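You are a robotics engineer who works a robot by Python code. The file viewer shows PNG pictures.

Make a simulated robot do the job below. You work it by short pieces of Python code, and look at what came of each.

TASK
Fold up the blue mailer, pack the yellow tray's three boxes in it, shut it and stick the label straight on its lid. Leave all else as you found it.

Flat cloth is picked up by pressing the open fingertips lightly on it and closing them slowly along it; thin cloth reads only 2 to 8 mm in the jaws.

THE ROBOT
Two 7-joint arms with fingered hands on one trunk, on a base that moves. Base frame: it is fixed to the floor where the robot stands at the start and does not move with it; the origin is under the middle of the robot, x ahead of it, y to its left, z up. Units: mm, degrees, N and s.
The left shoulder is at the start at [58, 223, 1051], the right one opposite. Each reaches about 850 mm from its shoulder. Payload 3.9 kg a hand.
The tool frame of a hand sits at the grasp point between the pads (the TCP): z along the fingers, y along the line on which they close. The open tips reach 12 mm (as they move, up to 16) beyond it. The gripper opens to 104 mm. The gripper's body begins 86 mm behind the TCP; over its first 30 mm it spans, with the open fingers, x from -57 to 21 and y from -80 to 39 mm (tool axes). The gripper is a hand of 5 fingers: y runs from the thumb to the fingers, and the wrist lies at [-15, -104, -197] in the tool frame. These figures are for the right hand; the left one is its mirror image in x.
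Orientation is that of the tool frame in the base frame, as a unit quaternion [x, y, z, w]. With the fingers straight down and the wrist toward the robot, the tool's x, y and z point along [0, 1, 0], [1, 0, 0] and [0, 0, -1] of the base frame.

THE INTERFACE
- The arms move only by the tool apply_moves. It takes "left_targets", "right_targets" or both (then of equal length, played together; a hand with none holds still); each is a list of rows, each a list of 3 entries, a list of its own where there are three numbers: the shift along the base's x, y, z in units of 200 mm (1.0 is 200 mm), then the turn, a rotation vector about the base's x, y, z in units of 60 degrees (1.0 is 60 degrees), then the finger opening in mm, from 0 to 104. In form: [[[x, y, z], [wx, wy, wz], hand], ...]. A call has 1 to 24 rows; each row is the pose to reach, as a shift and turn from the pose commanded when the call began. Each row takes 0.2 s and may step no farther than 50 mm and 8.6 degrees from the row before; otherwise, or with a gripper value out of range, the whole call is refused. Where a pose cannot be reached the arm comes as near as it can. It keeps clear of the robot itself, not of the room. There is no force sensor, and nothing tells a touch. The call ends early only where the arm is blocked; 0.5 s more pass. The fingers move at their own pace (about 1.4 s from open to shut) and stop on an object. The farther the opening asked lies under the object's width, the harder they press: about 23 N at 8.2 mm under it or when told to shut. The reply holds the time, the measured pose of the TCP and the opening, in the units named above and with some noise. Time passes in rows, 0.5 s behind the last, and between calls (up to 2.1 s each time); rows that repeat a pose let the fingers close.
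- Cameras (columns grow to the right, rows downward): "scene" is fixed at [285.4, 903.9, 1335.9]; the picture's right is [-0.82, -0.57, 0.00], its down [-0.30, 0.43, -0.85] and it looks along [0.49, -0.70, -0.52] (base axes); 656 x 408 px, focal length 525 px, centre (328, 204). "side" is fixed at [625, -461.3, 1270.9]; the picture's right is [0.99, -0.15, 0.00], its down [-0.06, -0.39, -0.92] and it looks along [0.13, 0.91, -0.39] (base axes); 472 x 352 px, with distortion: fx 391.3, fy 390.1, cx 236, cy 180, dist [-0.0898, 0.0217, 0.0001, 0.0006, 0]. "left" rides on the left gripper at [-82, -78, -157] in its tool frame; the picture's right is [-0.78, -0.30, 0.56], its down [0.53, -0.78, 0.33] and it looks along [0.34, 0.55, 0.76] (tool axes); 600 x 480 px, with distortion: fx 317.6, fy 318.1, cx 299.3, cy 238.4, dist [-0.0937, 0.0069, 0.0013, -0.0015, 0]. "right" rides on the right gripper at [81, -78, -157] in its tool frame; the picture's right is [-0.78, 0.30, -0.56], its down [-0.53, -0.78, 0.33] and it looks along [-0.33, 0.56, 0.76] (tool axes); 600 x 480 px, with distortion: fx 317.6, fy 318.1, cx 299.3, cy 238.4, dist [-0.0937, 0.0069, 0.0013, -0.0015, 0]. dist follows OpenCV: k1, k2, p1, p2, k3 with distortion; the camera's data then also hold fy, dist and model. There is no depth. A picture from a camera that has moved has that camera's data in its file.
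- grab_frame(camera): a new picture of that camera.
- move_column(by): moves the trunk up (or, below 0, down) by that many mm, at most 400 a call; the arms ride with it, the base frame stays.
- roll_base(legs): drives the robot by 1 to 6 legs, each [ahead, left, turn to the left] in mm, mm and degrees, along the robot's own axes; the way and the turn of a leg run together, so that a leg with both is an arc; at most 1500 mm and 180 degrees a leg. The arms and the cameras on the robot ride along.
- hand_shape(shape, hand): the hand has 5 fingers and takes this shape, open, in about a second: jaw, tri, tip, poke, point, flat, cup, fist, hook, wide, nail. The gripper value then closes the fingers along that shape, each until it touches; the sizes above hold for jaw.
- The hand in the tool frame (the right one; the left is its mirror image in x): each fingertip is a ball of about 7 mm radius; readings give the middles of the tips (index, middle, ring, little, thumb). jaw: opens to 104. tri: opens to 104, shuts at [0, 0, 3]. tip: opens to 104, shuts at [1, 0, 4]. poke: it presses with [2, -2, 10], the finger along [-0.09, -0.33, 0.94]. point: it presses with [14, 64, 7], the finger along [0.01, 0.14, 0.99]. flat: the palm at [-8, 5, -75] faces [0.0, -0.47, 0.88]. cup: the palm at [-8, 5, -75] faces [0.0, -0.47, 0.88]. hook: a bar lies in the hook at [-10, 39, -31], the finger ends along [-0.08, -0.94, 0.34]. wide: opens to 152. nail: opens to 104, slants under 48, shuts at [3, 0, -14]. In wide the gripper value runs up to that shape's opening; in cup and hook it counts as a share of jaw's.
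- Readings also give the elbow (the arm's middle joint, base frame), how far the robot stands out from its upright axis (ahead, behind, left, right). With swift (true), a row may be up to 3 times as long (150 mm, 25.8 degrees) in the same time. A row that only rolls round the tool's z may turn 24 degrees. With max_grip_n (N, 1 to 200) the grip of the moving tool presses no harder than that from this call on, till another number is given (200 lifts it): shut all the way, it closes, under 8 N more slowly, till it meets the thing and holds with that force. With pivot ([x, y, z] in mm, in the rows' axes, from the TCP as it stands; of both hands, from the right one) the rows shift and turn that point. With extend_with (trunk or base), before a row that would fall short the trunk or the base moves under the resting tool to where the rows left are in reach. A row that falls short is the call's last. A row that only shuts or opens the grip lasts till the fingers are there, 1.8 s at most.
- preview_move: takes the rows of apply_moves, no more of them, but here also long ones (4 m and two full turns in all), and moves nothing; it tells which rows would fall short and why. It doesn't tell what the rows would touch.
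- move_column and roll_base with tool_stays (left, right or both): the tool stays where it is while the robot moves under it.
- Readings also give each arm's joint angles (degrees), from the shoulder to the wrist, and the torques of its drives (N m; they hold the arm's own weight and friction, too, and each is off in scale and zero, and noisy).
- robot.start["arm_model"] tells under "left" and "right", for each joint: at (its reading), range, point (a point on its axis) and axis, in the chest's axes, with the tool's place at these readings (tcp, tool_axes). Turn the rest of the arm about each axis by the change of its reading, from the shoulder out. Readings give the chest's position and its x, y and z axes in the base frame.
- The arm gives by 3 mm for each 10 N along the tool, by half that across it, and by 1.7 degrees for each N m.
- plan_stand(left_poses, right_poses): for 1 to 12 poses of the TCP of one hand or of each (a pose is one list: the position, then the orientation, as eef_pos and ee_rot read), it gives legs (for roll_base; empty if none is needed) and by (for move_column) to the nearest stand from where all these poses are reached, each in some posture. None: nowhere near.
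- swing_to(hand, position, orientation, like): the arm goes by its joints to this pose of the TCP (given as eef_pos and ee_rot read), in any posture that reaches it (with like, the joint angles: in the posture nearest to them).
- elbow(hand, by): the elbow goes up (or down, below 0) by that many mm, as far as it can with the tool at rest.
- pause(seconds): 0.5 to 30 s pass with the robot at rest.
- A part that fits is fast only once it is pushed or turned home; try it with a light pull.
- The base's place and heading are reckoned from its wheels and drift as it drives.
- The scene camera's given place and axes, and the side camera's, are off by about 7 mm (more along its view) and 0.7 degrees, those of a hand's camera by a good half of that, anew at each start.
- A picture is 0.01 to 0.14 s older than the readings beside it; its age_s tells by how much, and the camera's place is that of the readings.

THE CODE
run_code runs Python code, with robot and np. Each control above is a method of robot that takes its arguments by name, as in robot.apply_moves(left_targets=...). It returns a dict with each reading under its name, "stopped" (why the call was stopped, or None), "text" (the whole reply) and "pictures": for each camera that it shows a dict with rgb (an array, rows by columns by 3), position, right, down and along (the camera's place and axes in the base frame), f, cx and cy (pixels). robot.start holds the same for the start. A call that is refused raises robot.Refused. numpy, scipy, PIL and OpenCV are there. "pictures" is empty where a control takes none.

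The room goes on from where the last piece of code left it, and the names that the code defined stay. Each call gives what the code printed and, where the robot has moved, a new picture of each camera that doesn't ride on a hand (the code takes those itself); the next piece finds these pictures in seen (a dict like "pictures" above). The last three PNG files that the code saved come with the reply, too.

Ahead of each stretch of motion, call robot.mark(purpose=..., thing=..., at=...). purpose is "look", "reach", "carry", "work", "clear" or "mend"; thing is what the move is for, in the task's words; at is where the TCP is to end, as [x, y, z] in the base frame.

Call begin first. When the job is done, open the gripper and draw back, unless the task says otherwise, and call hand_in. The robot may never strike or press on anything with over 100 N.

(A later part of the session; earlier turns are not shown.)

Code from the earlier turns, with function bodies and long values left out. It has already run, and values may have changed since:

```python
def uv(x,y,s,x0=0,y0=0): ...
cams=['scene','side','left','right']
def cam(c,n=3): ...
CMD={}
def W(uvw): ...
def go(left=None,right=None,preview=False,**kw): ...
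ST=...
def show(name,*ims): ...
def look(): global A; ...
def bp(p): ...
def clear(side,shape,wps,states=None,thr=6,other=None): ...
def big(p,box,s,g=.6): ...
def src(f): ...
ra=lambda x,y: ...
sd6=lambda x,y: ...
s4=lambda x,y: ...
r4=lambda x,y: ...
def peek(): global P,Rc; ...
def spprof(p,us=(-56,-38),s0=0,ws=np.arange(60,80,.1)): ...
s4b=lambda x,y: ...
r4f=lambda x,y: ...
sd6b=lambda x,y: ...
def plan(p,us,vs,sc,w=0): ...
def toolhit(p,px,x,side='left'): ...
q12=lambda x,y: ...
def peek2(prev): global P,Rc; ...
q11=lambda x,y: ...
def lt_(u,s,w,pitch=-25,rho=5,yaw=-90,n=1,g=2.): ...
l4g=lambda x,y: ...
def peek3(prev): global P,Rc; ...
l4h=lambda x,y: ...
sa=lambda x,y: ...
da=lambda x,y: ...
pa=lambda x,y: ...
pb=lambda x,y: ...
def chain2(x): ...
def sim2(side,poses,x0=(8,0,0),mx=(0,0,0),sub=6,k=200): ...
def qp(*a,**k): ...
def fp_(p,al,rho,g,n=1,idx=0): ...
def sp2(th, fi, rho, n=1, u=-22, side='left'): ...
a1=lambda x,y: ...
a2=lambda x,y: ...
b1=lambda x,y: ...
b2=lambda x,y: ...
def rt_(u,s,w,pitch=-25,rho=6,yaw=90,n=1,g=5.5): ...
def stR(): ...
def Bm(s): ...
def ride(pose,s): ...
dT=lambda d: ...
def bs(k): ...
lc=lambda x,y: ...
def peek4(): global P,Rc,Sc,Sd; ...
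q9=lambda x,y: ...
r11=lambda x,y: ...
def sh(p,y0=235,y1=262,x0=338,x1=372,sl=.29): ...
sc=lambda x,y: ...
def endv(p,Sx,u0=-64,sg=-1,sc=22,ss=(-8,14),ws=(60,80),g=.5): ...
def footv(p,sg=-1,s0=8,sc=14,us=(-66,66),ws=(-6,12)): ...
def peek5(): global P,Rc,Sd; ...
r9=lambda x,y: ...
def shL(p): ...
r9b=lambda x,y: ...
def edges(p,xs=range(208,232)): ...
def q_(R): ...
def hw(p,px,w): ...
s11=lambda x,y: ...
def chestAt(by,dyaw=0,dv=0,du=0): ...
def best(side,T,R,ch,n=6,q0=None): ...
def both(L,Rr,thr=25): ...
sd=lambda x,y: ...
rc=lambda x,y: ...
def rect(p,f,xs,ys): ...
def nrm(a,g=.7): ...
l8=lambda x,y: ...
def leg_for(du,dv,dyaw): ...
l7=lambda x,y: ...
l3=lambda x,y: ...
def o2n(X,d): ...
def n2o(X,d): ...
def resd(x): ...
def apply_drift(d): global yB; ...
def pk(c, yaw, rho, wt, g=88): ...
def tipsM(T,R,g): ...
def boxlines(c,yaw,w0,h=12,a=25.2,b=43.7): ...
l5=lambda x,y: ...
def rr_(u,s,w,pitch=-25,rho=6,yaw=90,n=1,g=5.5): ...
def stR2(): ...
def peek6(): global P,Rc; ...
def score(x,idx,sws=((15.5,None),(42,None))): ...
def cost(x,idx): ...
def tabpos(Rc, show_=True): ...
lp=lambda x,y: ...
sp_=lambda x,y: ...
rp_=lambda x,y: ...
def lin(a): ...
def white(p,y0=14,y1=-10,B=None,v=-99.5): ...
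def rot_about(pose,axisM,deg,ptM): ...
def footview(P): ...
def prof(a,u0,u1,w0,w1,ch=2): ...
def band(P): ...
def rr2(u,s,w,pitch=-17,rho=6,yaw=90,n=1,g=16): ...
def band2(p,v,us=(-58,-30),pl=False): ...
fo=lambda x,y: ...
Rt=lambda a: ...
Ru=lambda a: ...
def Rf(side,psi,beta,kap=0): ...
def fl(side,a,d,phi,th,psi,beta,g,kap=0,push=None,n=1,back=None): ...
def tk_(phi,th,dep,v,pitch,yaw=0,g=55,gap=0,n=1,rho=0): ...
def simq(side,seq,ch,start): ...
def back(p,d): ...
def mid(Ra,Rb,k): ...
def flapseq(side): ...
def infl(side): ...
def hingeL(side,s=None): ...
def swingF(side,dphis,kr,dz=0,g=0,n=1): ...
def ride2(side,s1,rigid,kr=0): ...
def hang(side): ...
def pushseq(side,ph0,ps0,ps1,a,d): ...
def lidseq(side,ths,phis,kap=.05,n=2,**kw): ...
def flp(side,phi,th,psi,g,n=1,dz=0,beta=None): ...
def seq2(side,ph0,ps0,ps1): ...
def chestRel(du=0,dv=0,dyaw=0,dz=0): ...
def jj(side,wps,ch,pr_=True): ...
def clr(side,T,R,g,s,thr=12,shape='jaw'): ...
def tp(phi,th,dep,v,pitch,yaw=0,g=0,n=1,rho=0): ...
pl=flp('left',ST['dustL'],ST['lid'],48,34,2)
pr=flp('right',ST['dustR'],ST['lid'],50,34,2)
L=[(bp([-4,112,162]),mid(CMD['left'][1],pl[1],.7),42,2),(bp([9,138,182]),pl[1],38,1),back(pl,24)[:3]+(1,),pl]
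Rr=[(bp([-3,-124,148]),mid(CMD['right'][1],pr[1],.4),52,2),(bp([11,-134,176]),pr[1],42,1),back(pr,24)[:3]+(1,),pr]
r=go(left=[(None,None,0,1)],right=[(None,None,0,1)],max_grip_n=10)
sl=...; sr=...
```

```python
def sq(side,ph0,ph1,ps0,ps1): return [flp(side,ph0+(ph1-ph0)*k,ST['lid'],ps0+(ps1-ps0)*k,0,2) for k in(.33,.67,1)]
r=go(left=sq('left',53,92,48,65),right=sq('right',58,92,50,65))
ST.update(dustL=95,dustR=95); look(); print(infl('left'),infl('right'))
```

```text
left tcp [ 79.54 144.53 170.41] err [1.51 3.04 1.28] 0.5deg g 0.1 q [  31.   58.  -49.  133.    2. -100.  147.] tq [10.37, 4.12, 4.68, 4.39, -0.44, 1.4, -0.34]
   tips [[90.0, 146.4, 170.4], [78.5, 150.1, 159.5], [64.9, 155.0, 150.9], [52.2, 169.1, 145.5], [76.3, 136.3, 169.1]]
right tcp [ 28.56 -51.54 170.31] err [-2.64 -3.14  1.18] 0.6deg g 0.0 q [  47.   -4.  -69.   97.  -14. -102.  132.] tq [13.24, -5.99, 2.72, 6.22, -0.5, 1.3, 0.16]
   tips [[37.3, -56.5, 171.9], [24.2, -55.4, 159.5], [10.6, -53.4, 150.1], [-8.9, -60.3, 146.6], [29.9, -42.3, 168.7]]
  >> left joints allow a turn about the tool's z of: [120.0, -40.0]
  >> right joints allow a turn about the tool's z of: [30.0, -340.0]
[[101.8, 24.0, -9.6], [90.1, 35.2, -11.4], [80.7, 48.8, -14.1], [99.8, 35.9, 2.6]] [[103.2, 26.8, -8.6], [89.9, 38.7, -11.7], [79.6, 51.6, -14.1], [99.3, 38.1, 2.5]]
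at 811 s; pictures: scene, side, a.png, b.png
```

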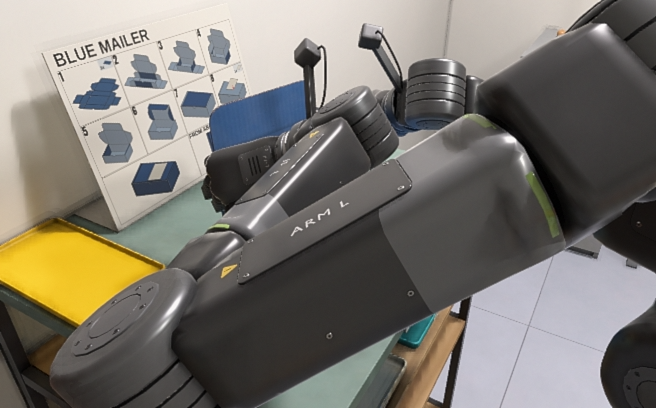

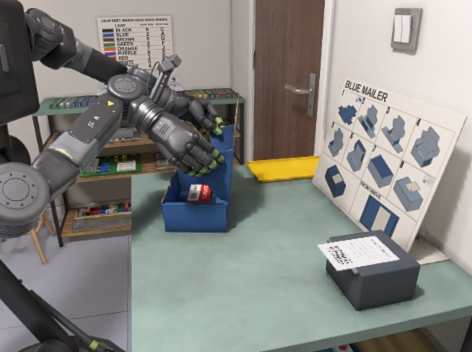

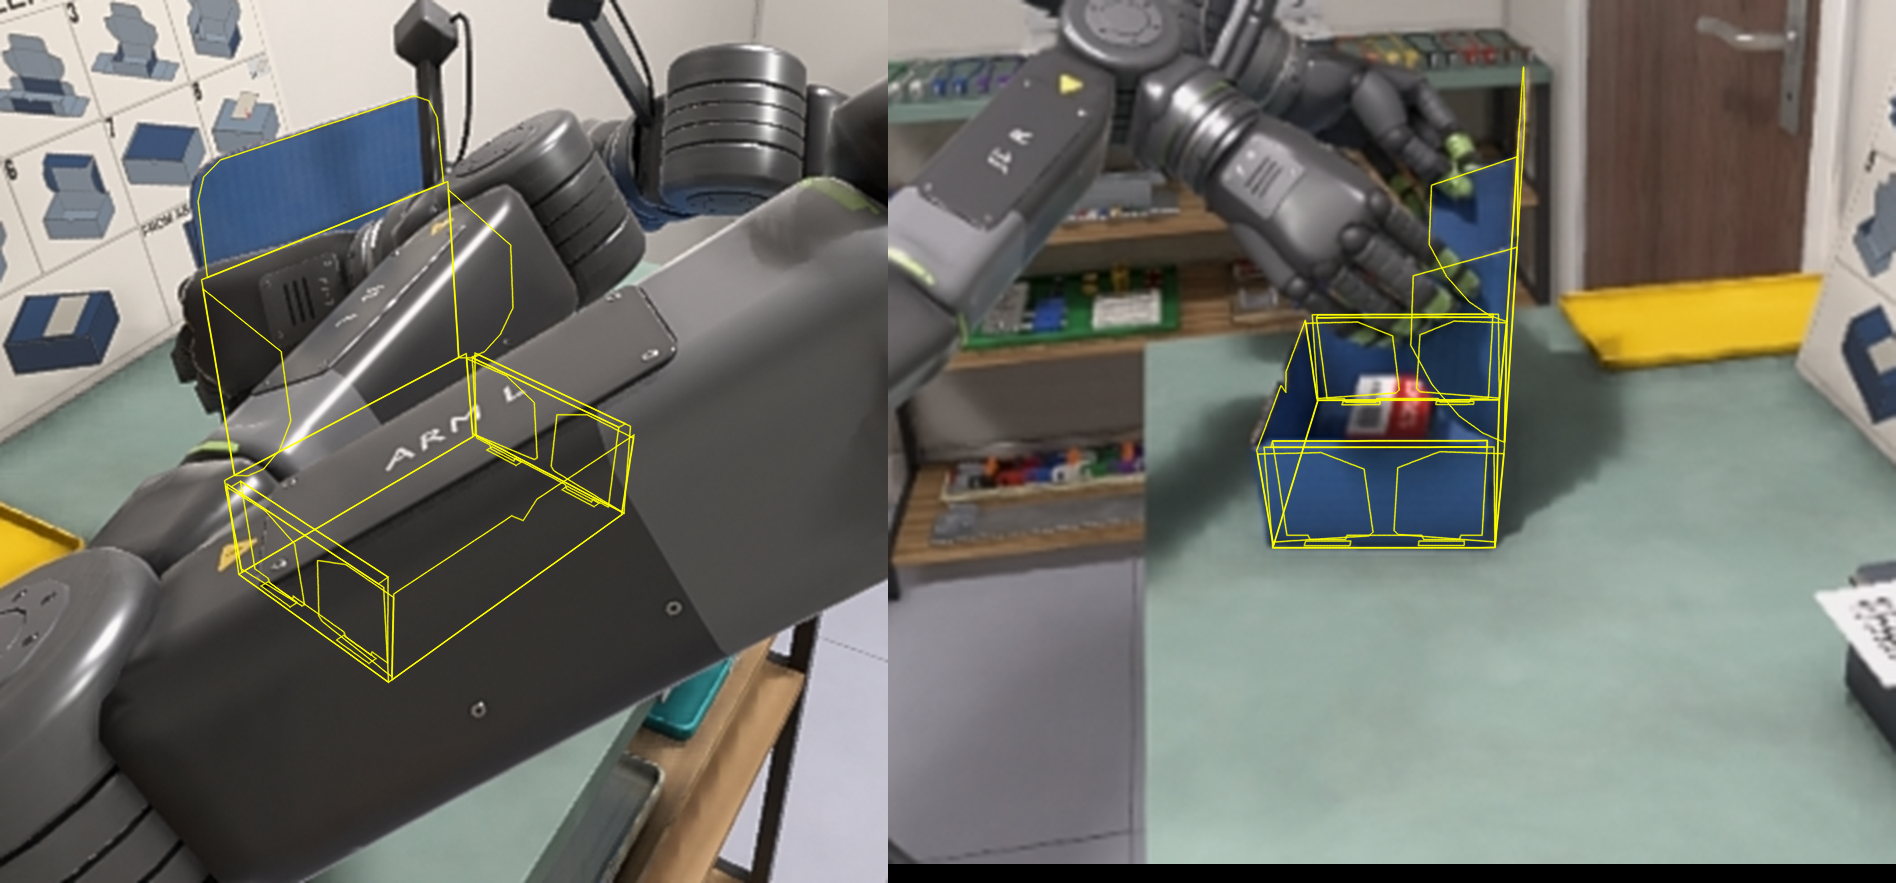

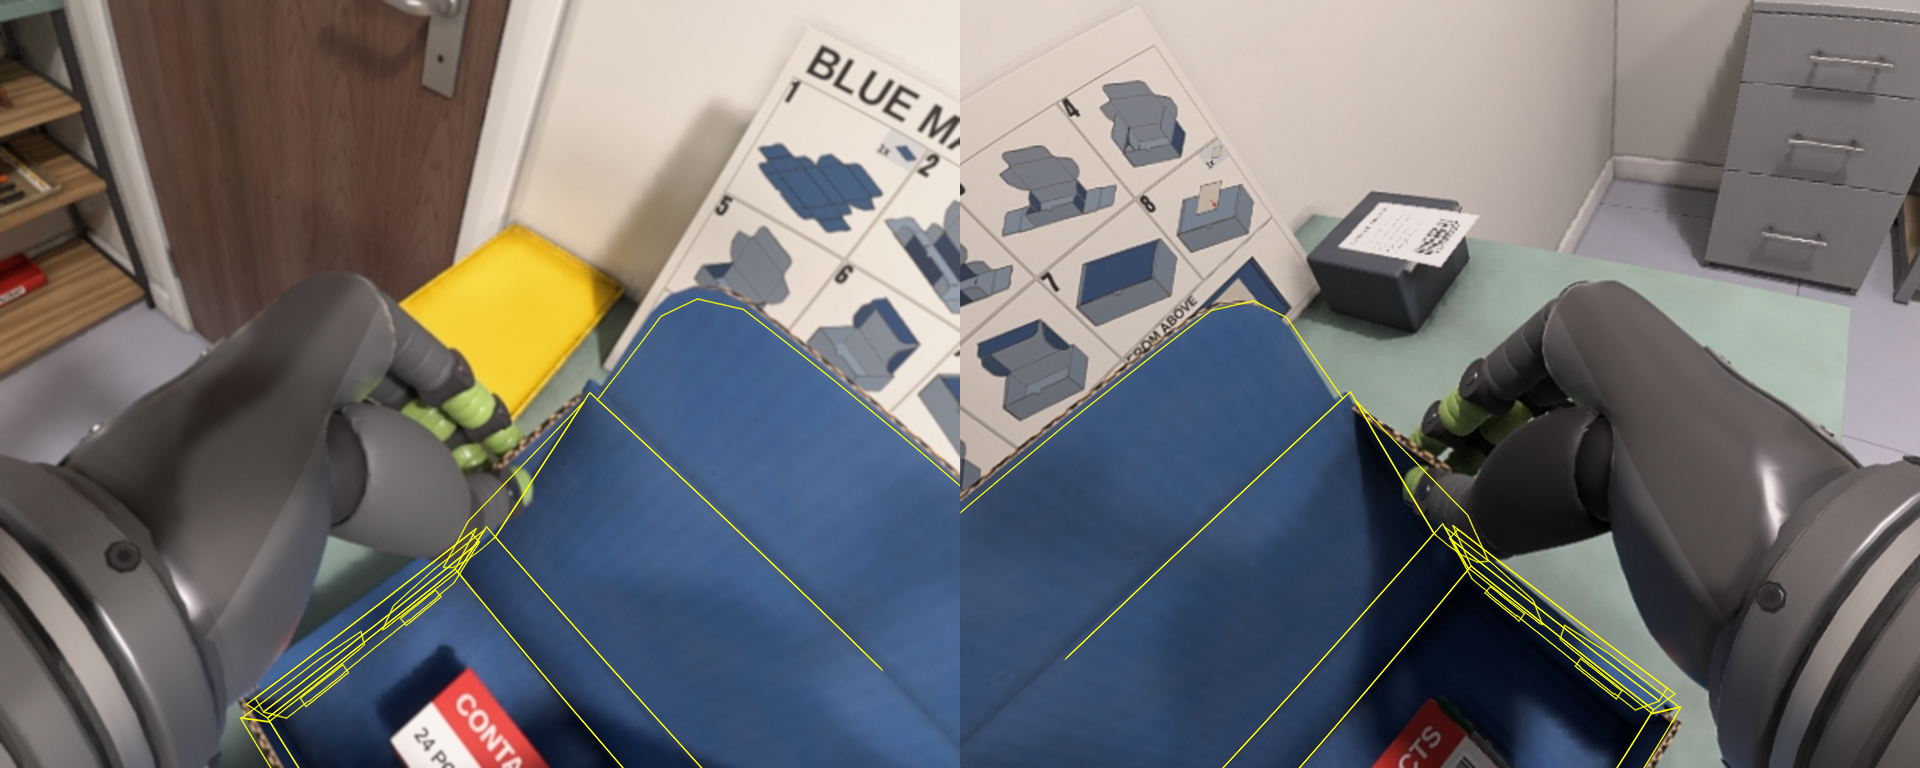

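```python
robot.mark(purpose='work',thing='blue mailer (lid)',at=[float(x) for x in W(flp('right',98,50,65,0)[0])])
def ld(side,lst): return [flp(side,ph,th,65,0,n,dz) for ph,th,dz,n in lst]
lst=[(98,5,-.7,1),(98,12,-1.5,1),(98,20,-2,1),(98,28,-2,1)]
r=go(left=ld('left',lst),right=ld('right',lst))
ST.update(dustL=92,dustR=92,lid=28); look(); print(infl('left'),infl('right'))
```

```text
left tcp [ 37.14 151.07 150.61] err [0.21 2.99 5.7 ] 0.8deg g 0.1 q [  25.   58.  -52.  138.   -5. -103.  152.] tq [7.33, 4.73, 2.85, 5.17, 0.11, 1.75, -0.48]
   tips [[48.8, 153.3, 151.6], [34.9, 156.3, 139.5], [21.7, 161.0, 130.3], [9.8, 175.4, 125.5], [33.4, 141.8, 148.3]]
right tcp [ -9.89 -36.41 148.81] err [-1.65 -1.29  3.9 ] 0.7deg g 0.0 q [  47.   -0.  -77.  102.  -14. -107.  140.] tq [9.5, -4.05, 1.62, 4.87, 0.74, 1.17, -0.24]
   tips [[-1.0, -41.8, 150.4], [-12.5, -41.6, 138.9], [-27.8, -39.4, 128.4], [-47.2, -45.0, 124.8], [-8.5, -27.2, 147.2]]
  >> left joints allow a turn about the tool's z of: [140.0, -40.0]
  >> right joints allow a turn about the tool's z of: [40.0, -340.0]
[[100.9, 22.4, -5.1], [95.4, 40.2, -5.2], [92.2, 56.5, -7.2], [102.6, 35.4, 9.4]] [[100.5, 24.5, -2.0], [94.2, 39.2, -5.0], [90.5, 57.3, -7.2], [101.7, 36.1, 10.0]]
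at 812 s; pictures: scene, side, a.png, b.png
```

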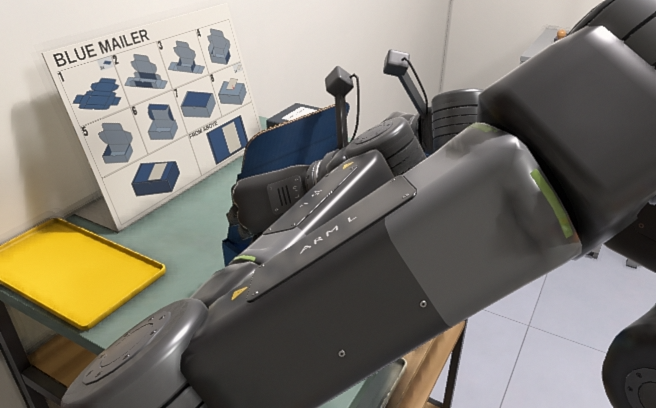

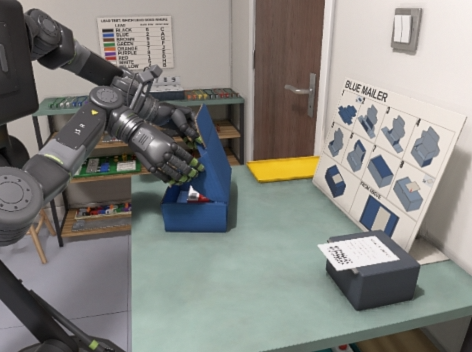

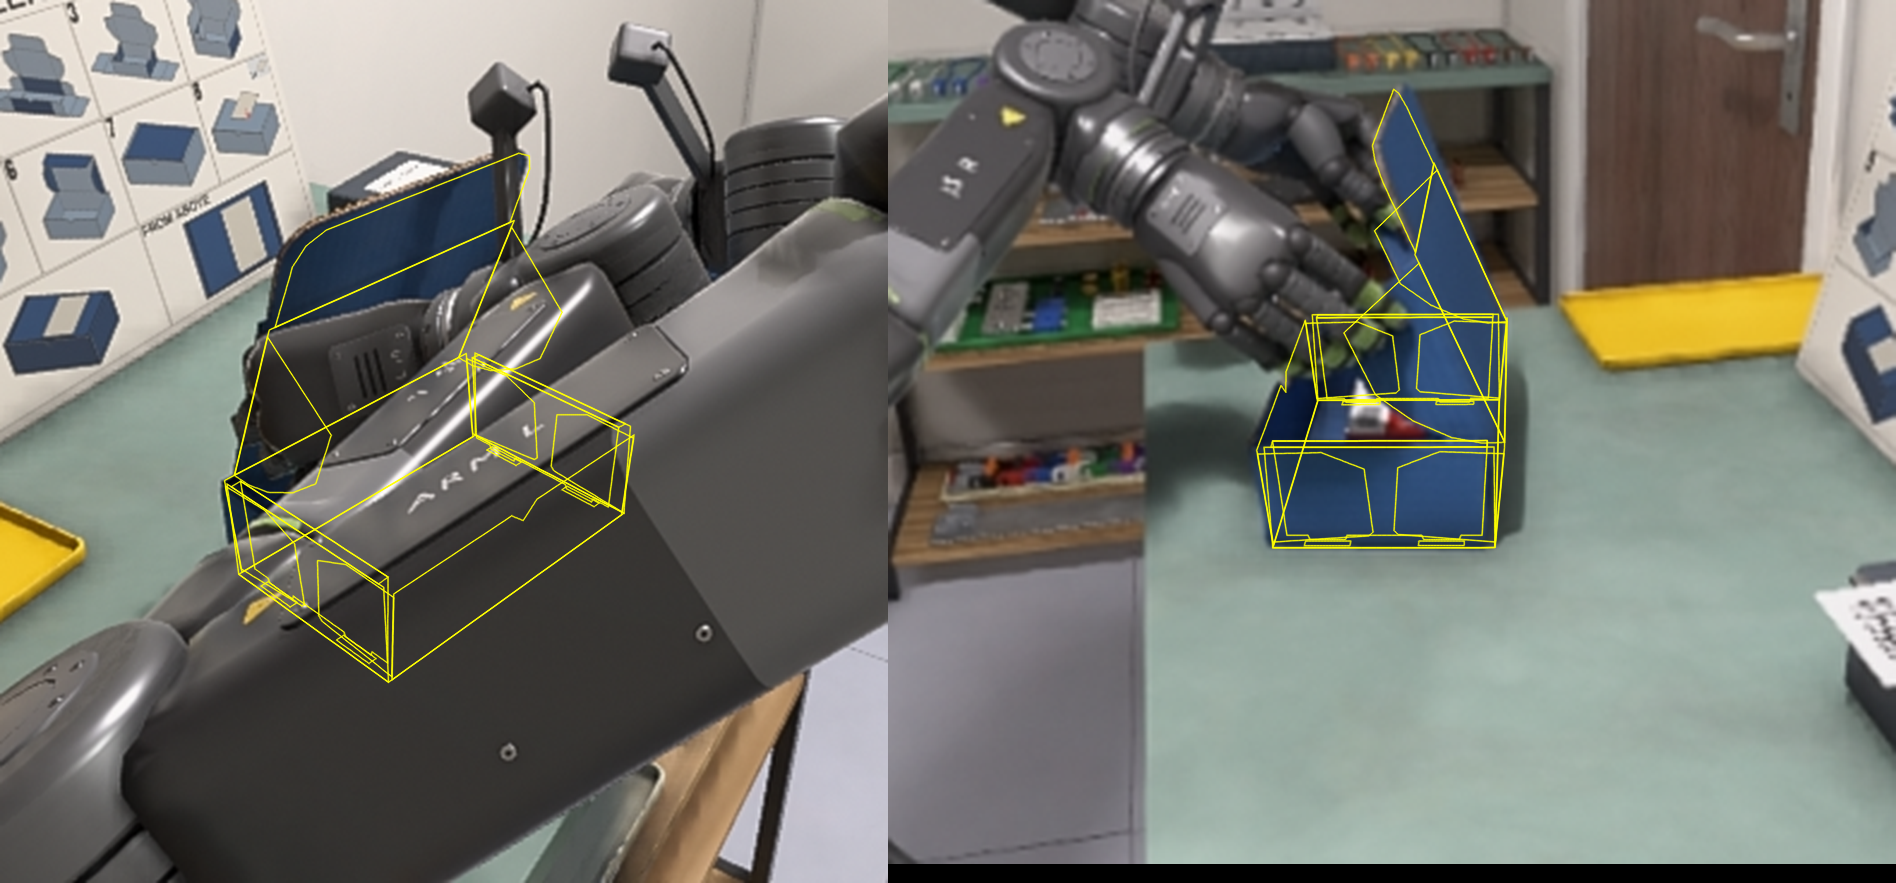

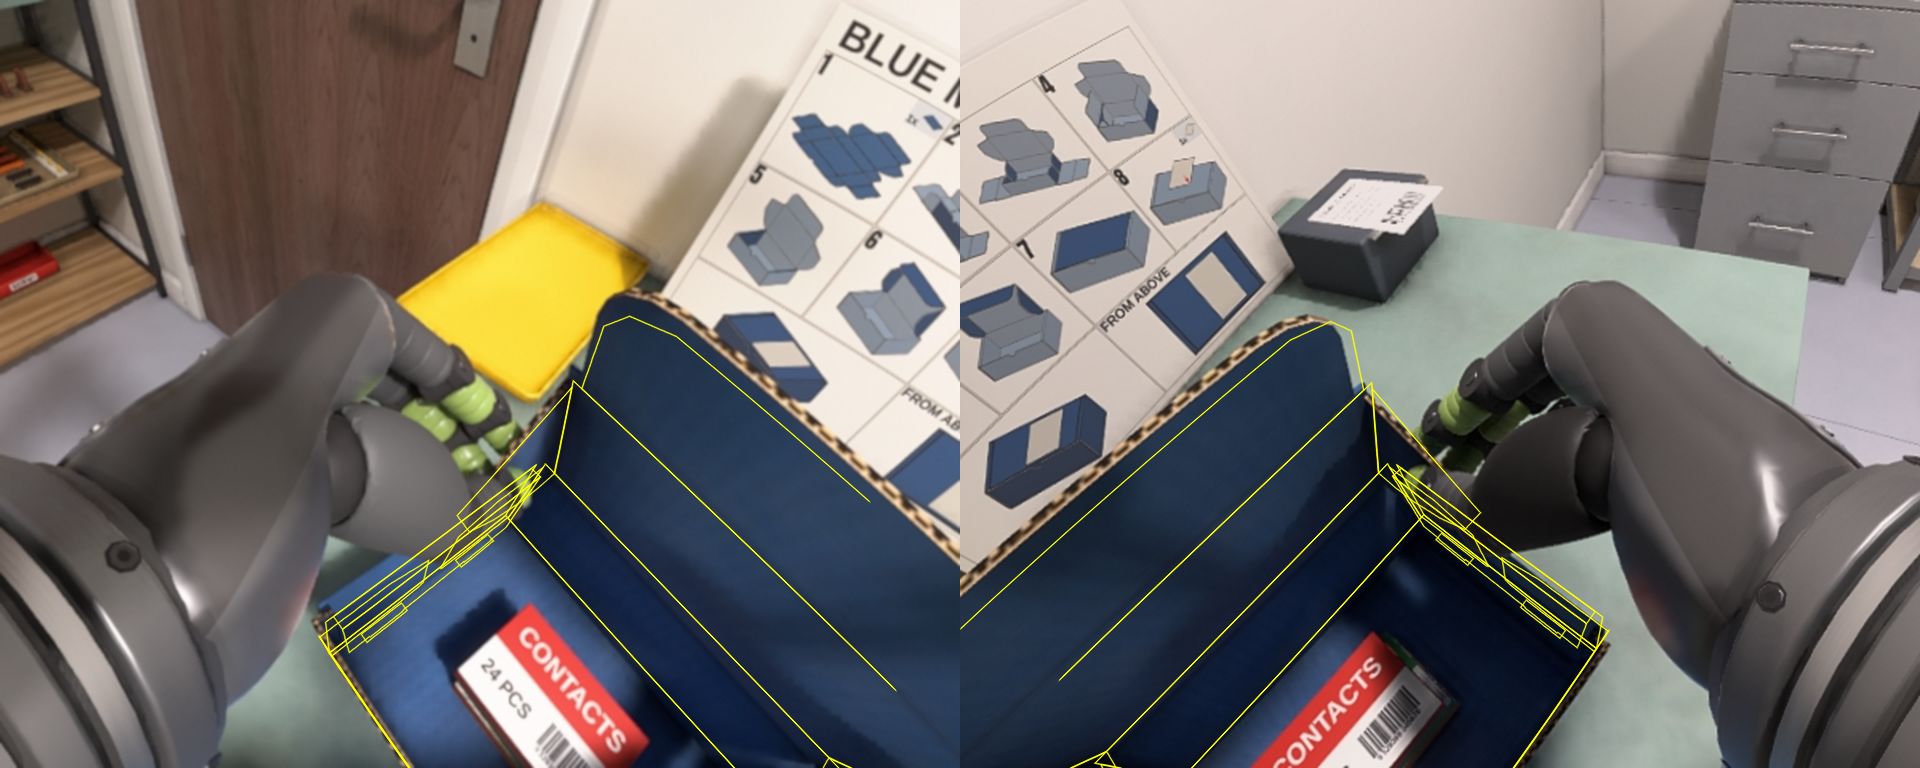

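```python
A2={c:cam(c,4) for c in cams}
show('a.png',big(A2['side'],(155,130,250,240),8,0.6),big(A2['scene'],(205,170,300,300),7,0.6))
show('b.png',big(A2['left'],(230,230,420,400),5,0.5),big(A2['right'],(180,230,370,400),5,0.5))
```

```text
at 812 s; pictures: a.png, b.png
```

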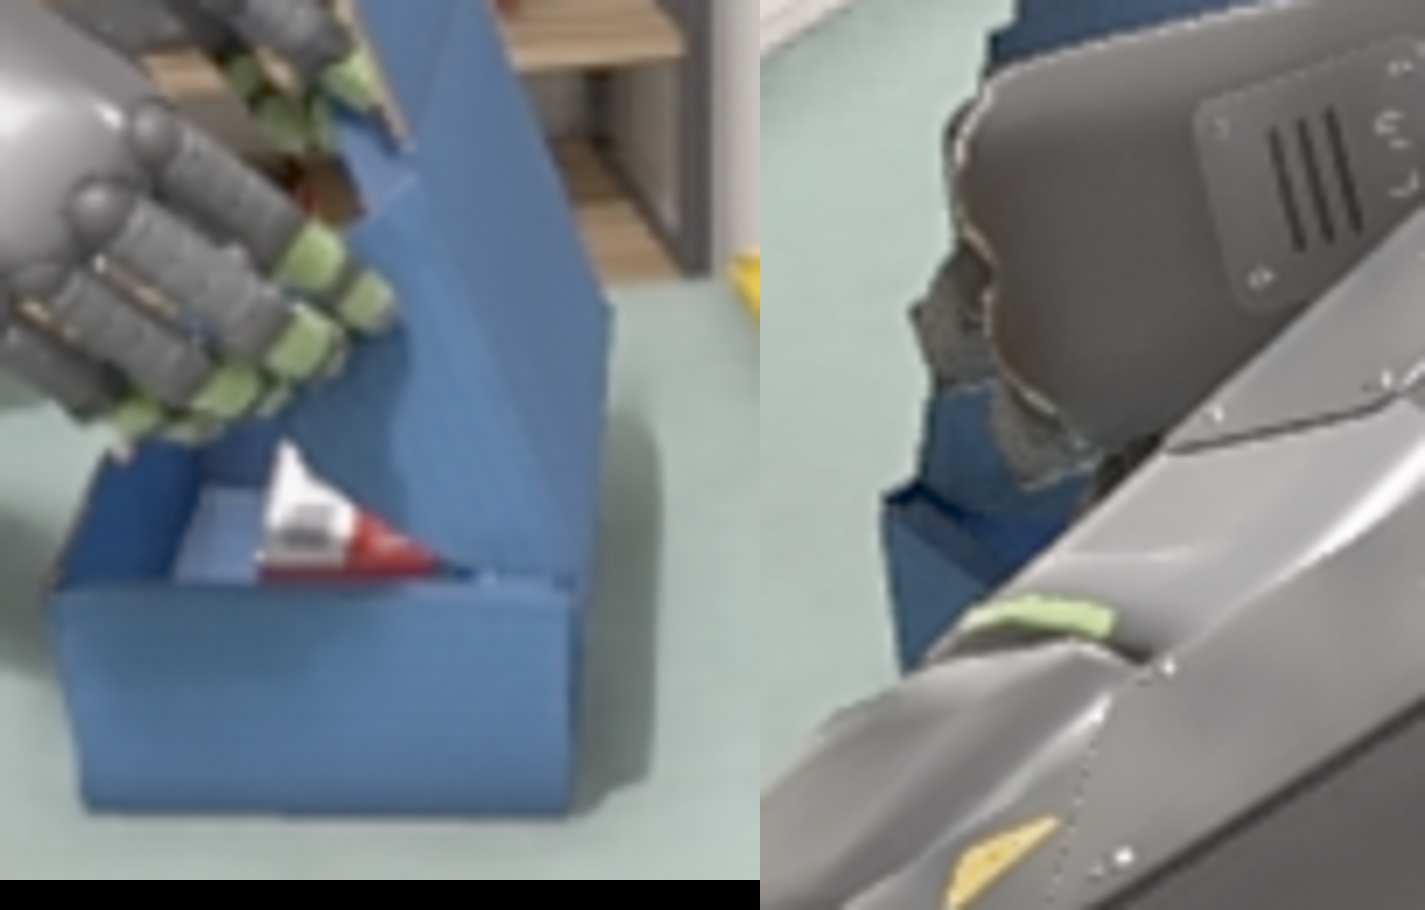

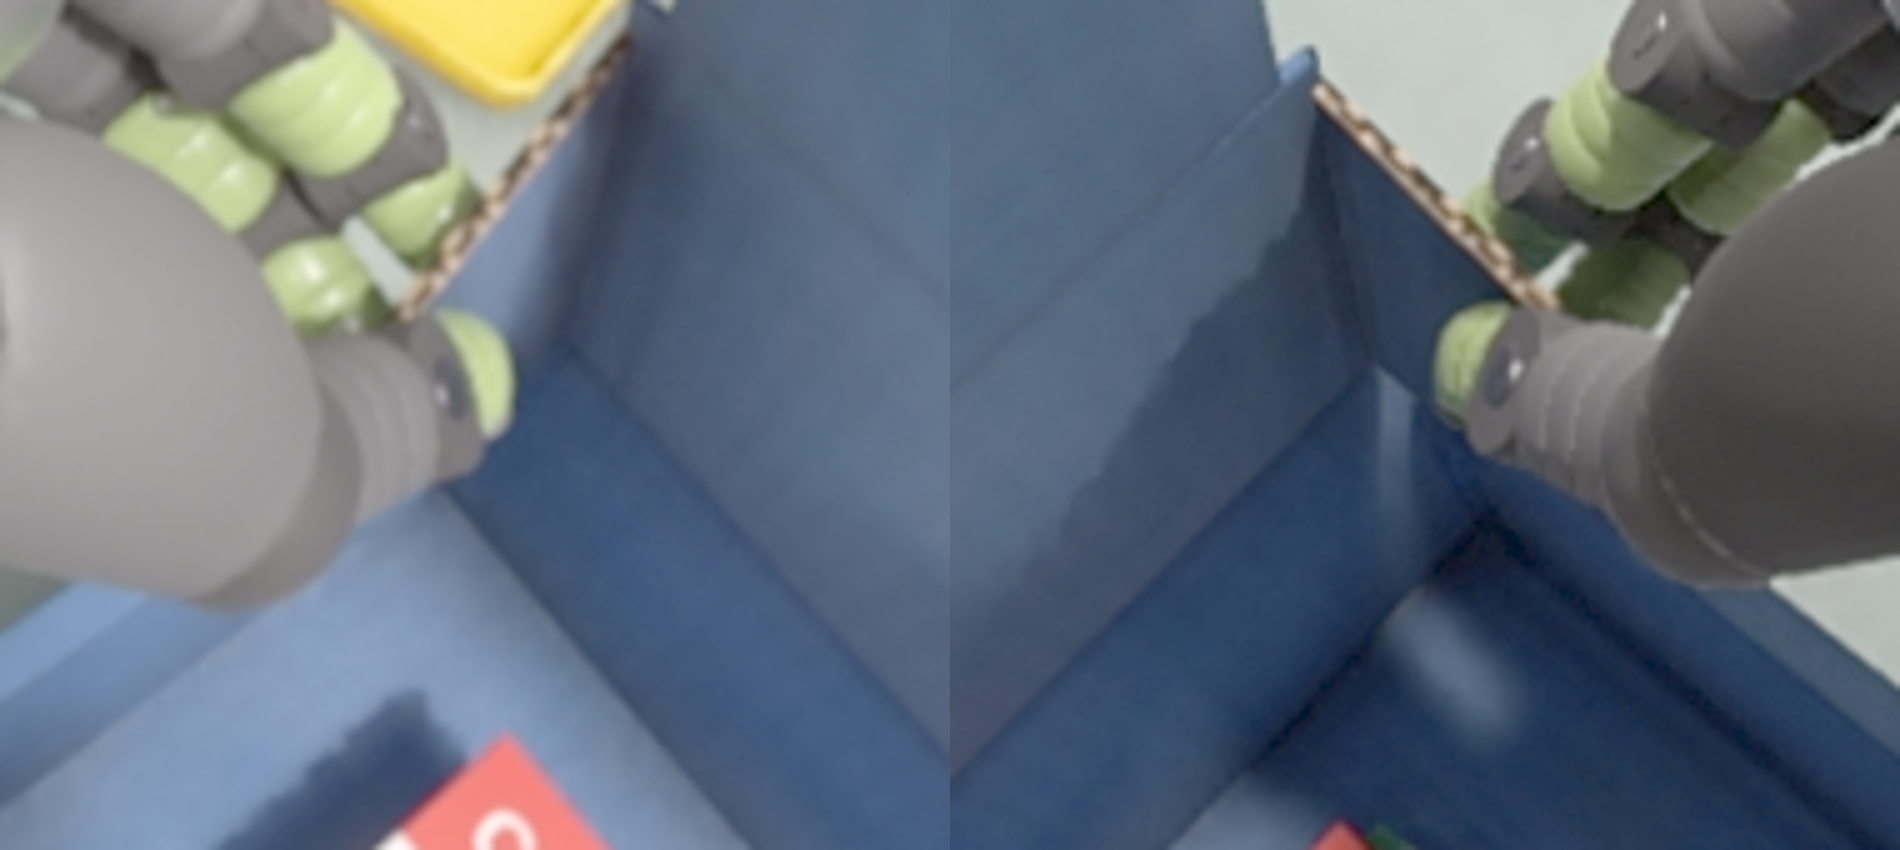

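```python
for th in (44,50,54,58):
    for s_ in('left','right'):
        T,R,g,n=flp(s_,98,th,65,2); print(th,s_,clr(s_,T,R,2,dict(ST,lid=th,dustL=95,dustR=95)))
lst=[(98,35,-1,1),(98,42,-.5,1),(97,48,0,1),(97,54,0,1)]
go(left=ld('left',lst),right=ld('right',lst),preview=True)
```

```text
44 left {'dustL': (-5.2, 'i2')}
44 right {'dustR': (-5.2, 'i2')}
50 left {'dustL': (-5.2, 'i2')}
50 right {'dustR': (-5.2, 'i2')}
54 left {'spL': (11.3, 'r2'), 'dustL': (-5.2, 'i2')}
54 right {'spR': (11.3, 'r2'), 'dustR': (-5.2, 'i2')}
58 left {'earLF': (10.8, 'r2'), 'outL': (5.5, 'r2'), 'spL': (4.7, 'r2'), 'inL': (9.0, 'r2'), 'dustL': (-5.2, 'i2')}
58 right {'earRF': (10.8, 'r2'), 'outR': (5.5, 'r2'), 'spR': (4.7, 'r2'), 'inR': (8.8, 'r2'), 'dustR': (-5.2, 'i2')}
4 rows: every row is in reach
left fingertips at the last pose, as now bent (base frame): [[675.0, 482.0, 933.0], [661.0, 484.0, 921.0], [647.0, 487.0, 912.0], [633.0, 502.0, 908.0], [660.0, 470.0, 930.0]]
right fingertips at the last pose, as now bent (base frame): [[643.0, 287.0, 933.0], [631.0, 287.0, 922.0], [616.0, 287.0, 912.0], [598.0, 279.0, 908.0], [634.0, 301.0, 930.0]]
at 812 s; pictures: scene, side
```

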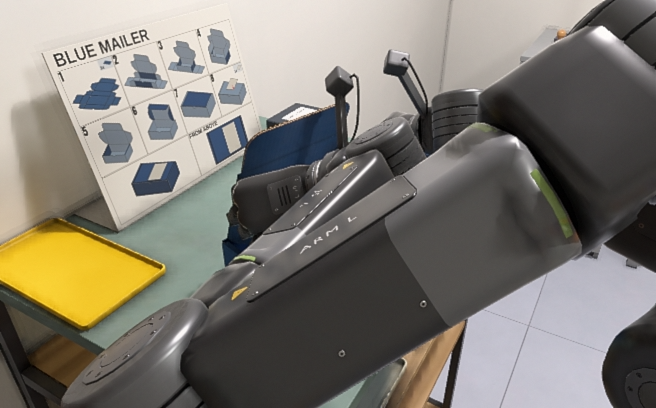

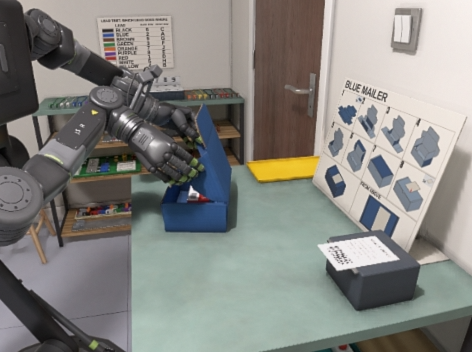

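```python
lst=[(98,35,-1,1),(98,42,-.5,1),(97,49,0,1),(97,56,0,1)]
r=go(left=ld('left',lst),right=ld('right',lst))
ST.update(dustL=94,dustR=94,lid=55); look(); print(infl('left'),infl('right'))
```

```text
left tcp [  9.17 158.47 108.91] err [-0.2   3.01  3.13] 0.7deg g 0.1 q [  14.   56.  -52.  138.  -15. -100.  154.] tq [6.76, 5.56, 3.47, 5.23, -0.29, 1.41, -0.4]
   tips [[20.6, 161.3, 108.7], [6.9, 163.7, 97.8], [-6.2, 168.4, 88.6], [-18.1, 182.9, 83.8], [4.4, 150.4, 106.5]]
right tcp [-37.57 -31.44 109.41] err [-1.48 -2.59  3.63] 0.7deg g 0.0 q [  42.    1.  -81.  104.  -18. -106.  143.] tq [9.54, -4.88, 2.76, 5.12, 0.14, 0.95, -0.1]
   tips [[-28.6, -36.9, 111.0], [-40.2, -36.6, 99.5], [-55.4, -34.4, 89.0], [-74.9, -40.1, 85.4], [-36.9, -22.5, 107.3]]
  >> left joints allow a turn about the tool's z of: [150.0, -50.0]
  >> right joints allow a turn about the tool's z of: [50.0, -170.0]
[[94.9, 25.5, -7.1], [98.4, 42.8, -7.3], [103.1, 58.6, -9.9], [103.5, 36.6, 6.7]] [[96.6, 24.1, -4.6], [97.8, 40.0, -8.2], [102.7, 57.7, -11.0], [103.0, 35.2, 6.6]]
at 813 s; pictures: scene, side, a.png, b.png
```

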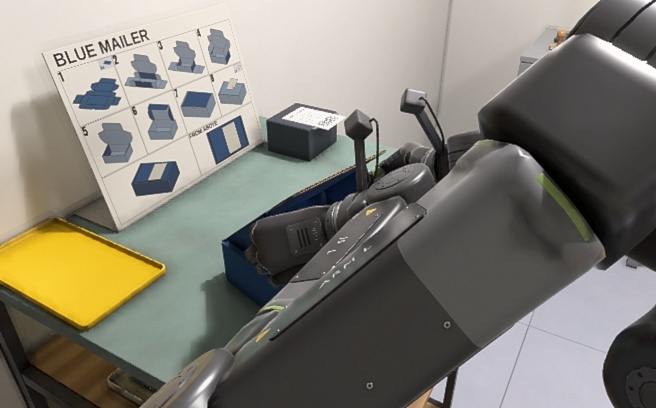

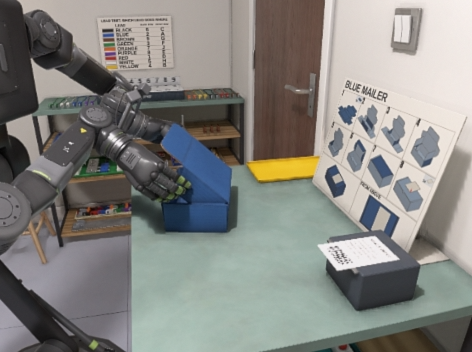

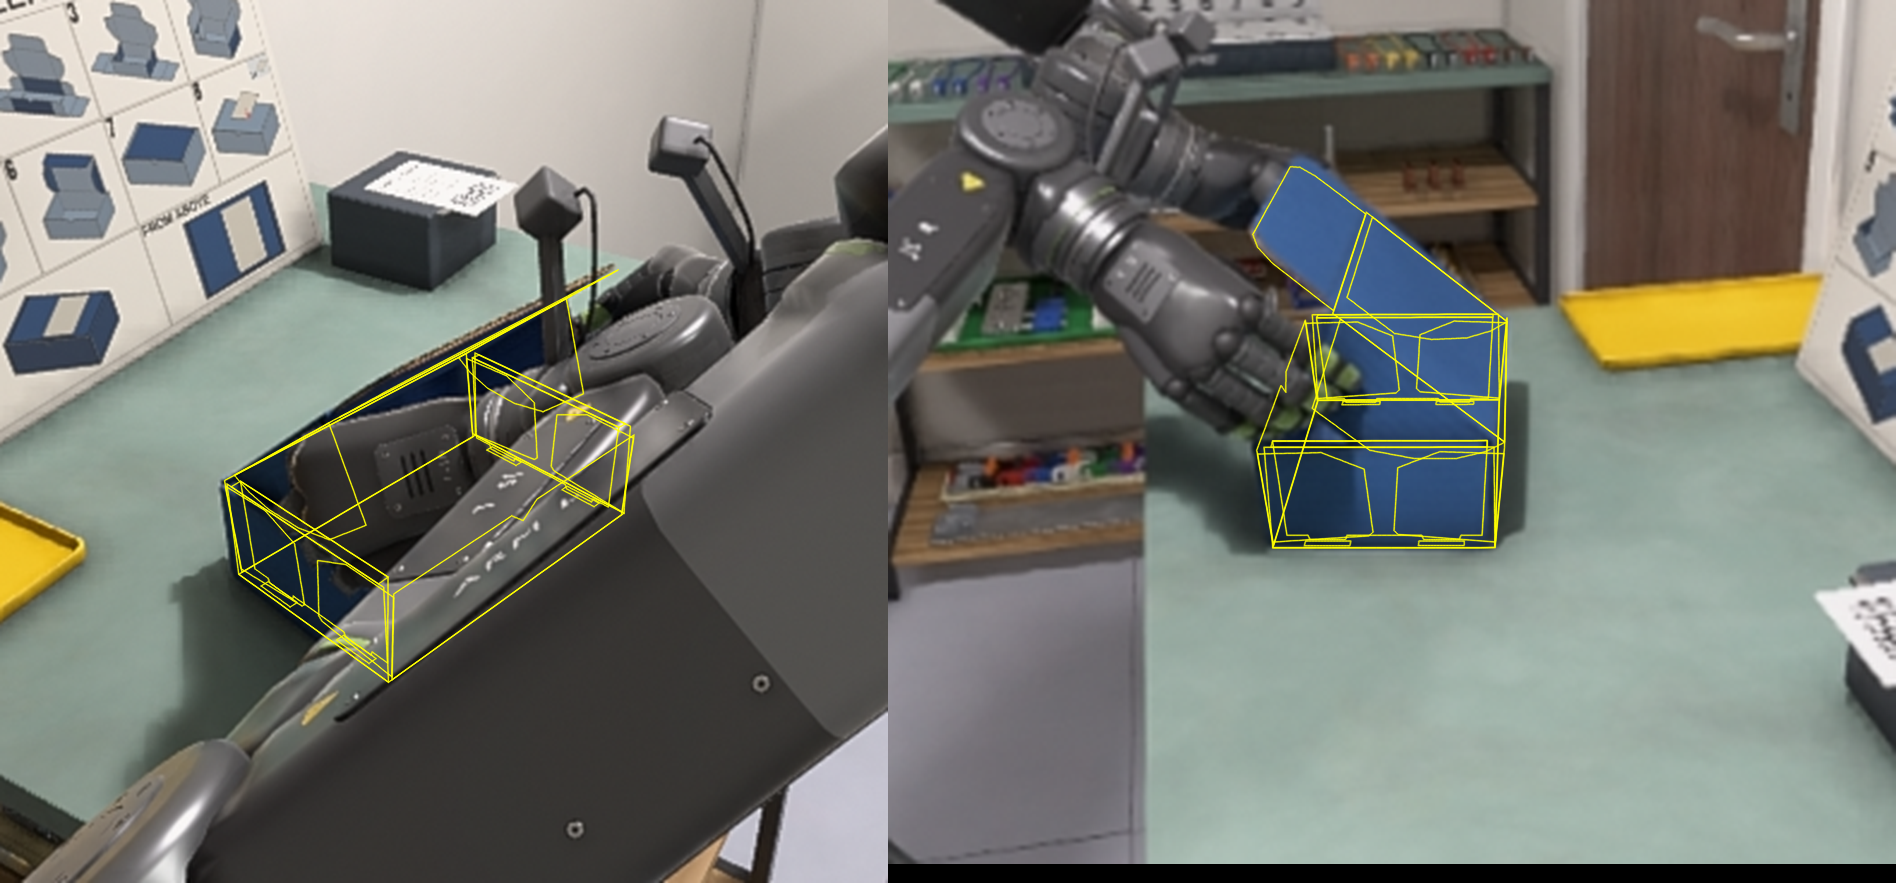

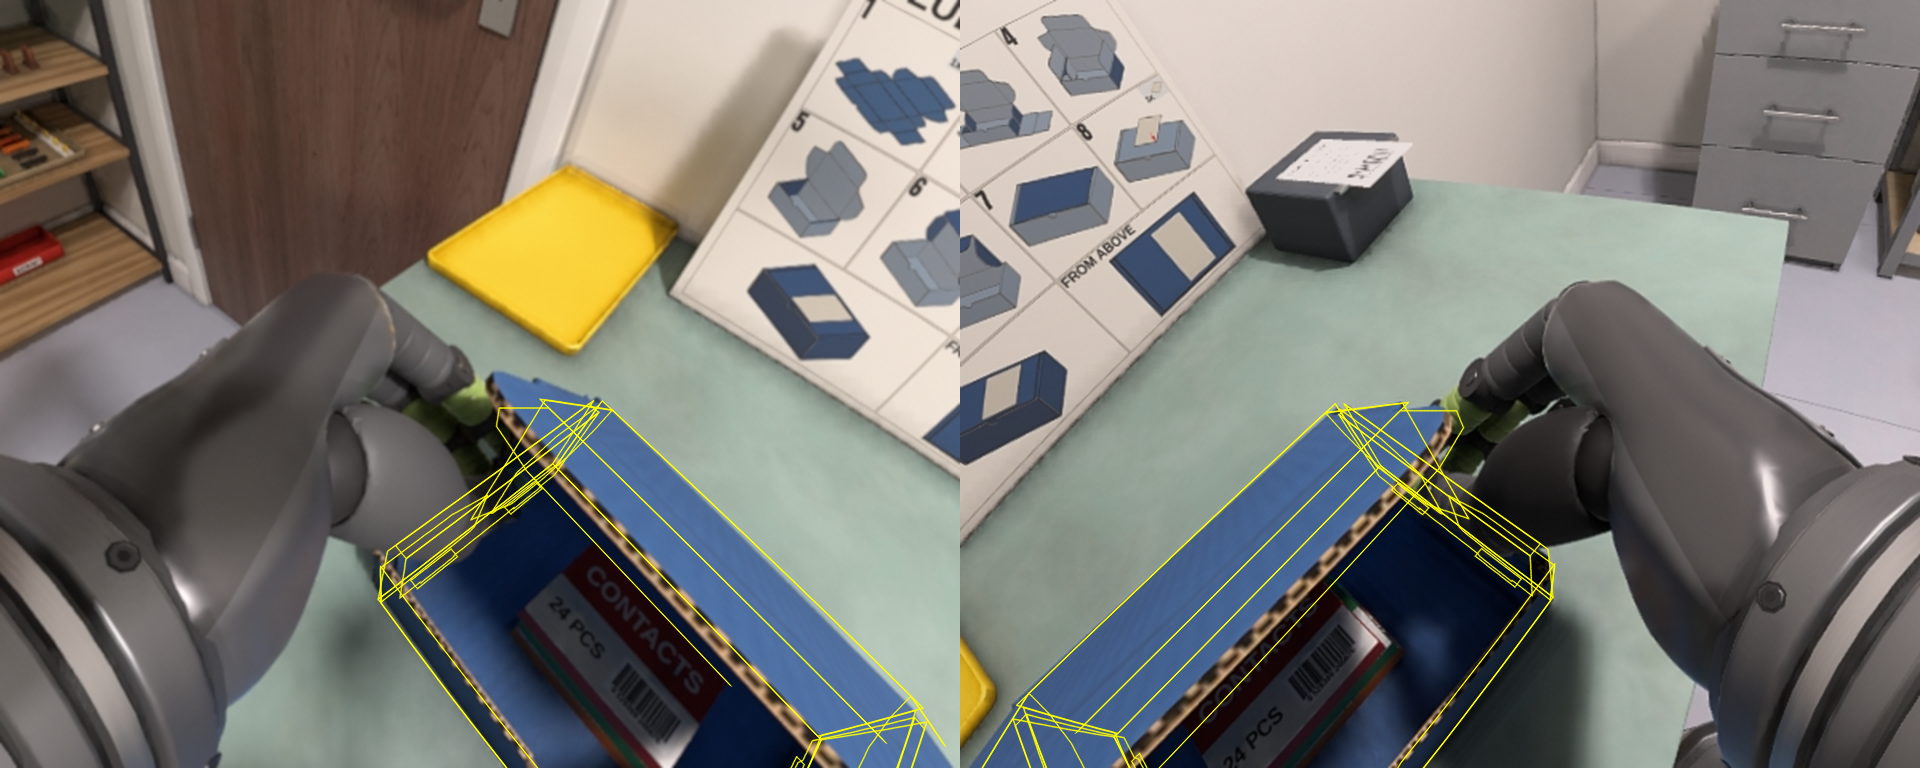

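```python
A2={c:cam(c,4) for c in cams}
show('a.png',big(A2['side'],(145,115,250,240),8,0.6),big(A2['scene'],(205,140,400,310),5,0.6))
show('b.png',big(A2['left'],(220,210,420,420),5,0.6),big(A2['right'],(190,210,390,420),5,0.6))
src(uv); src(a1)
```

```text
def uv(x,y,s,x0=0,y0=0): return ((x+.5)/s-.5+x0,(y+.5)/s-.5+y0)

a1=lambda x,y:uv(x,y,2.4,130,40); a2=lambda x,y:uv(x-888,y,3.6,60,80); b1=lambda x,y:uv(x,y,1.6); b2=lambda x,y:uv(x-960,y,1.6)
at 813 s; pictures: a.png, b.png
```

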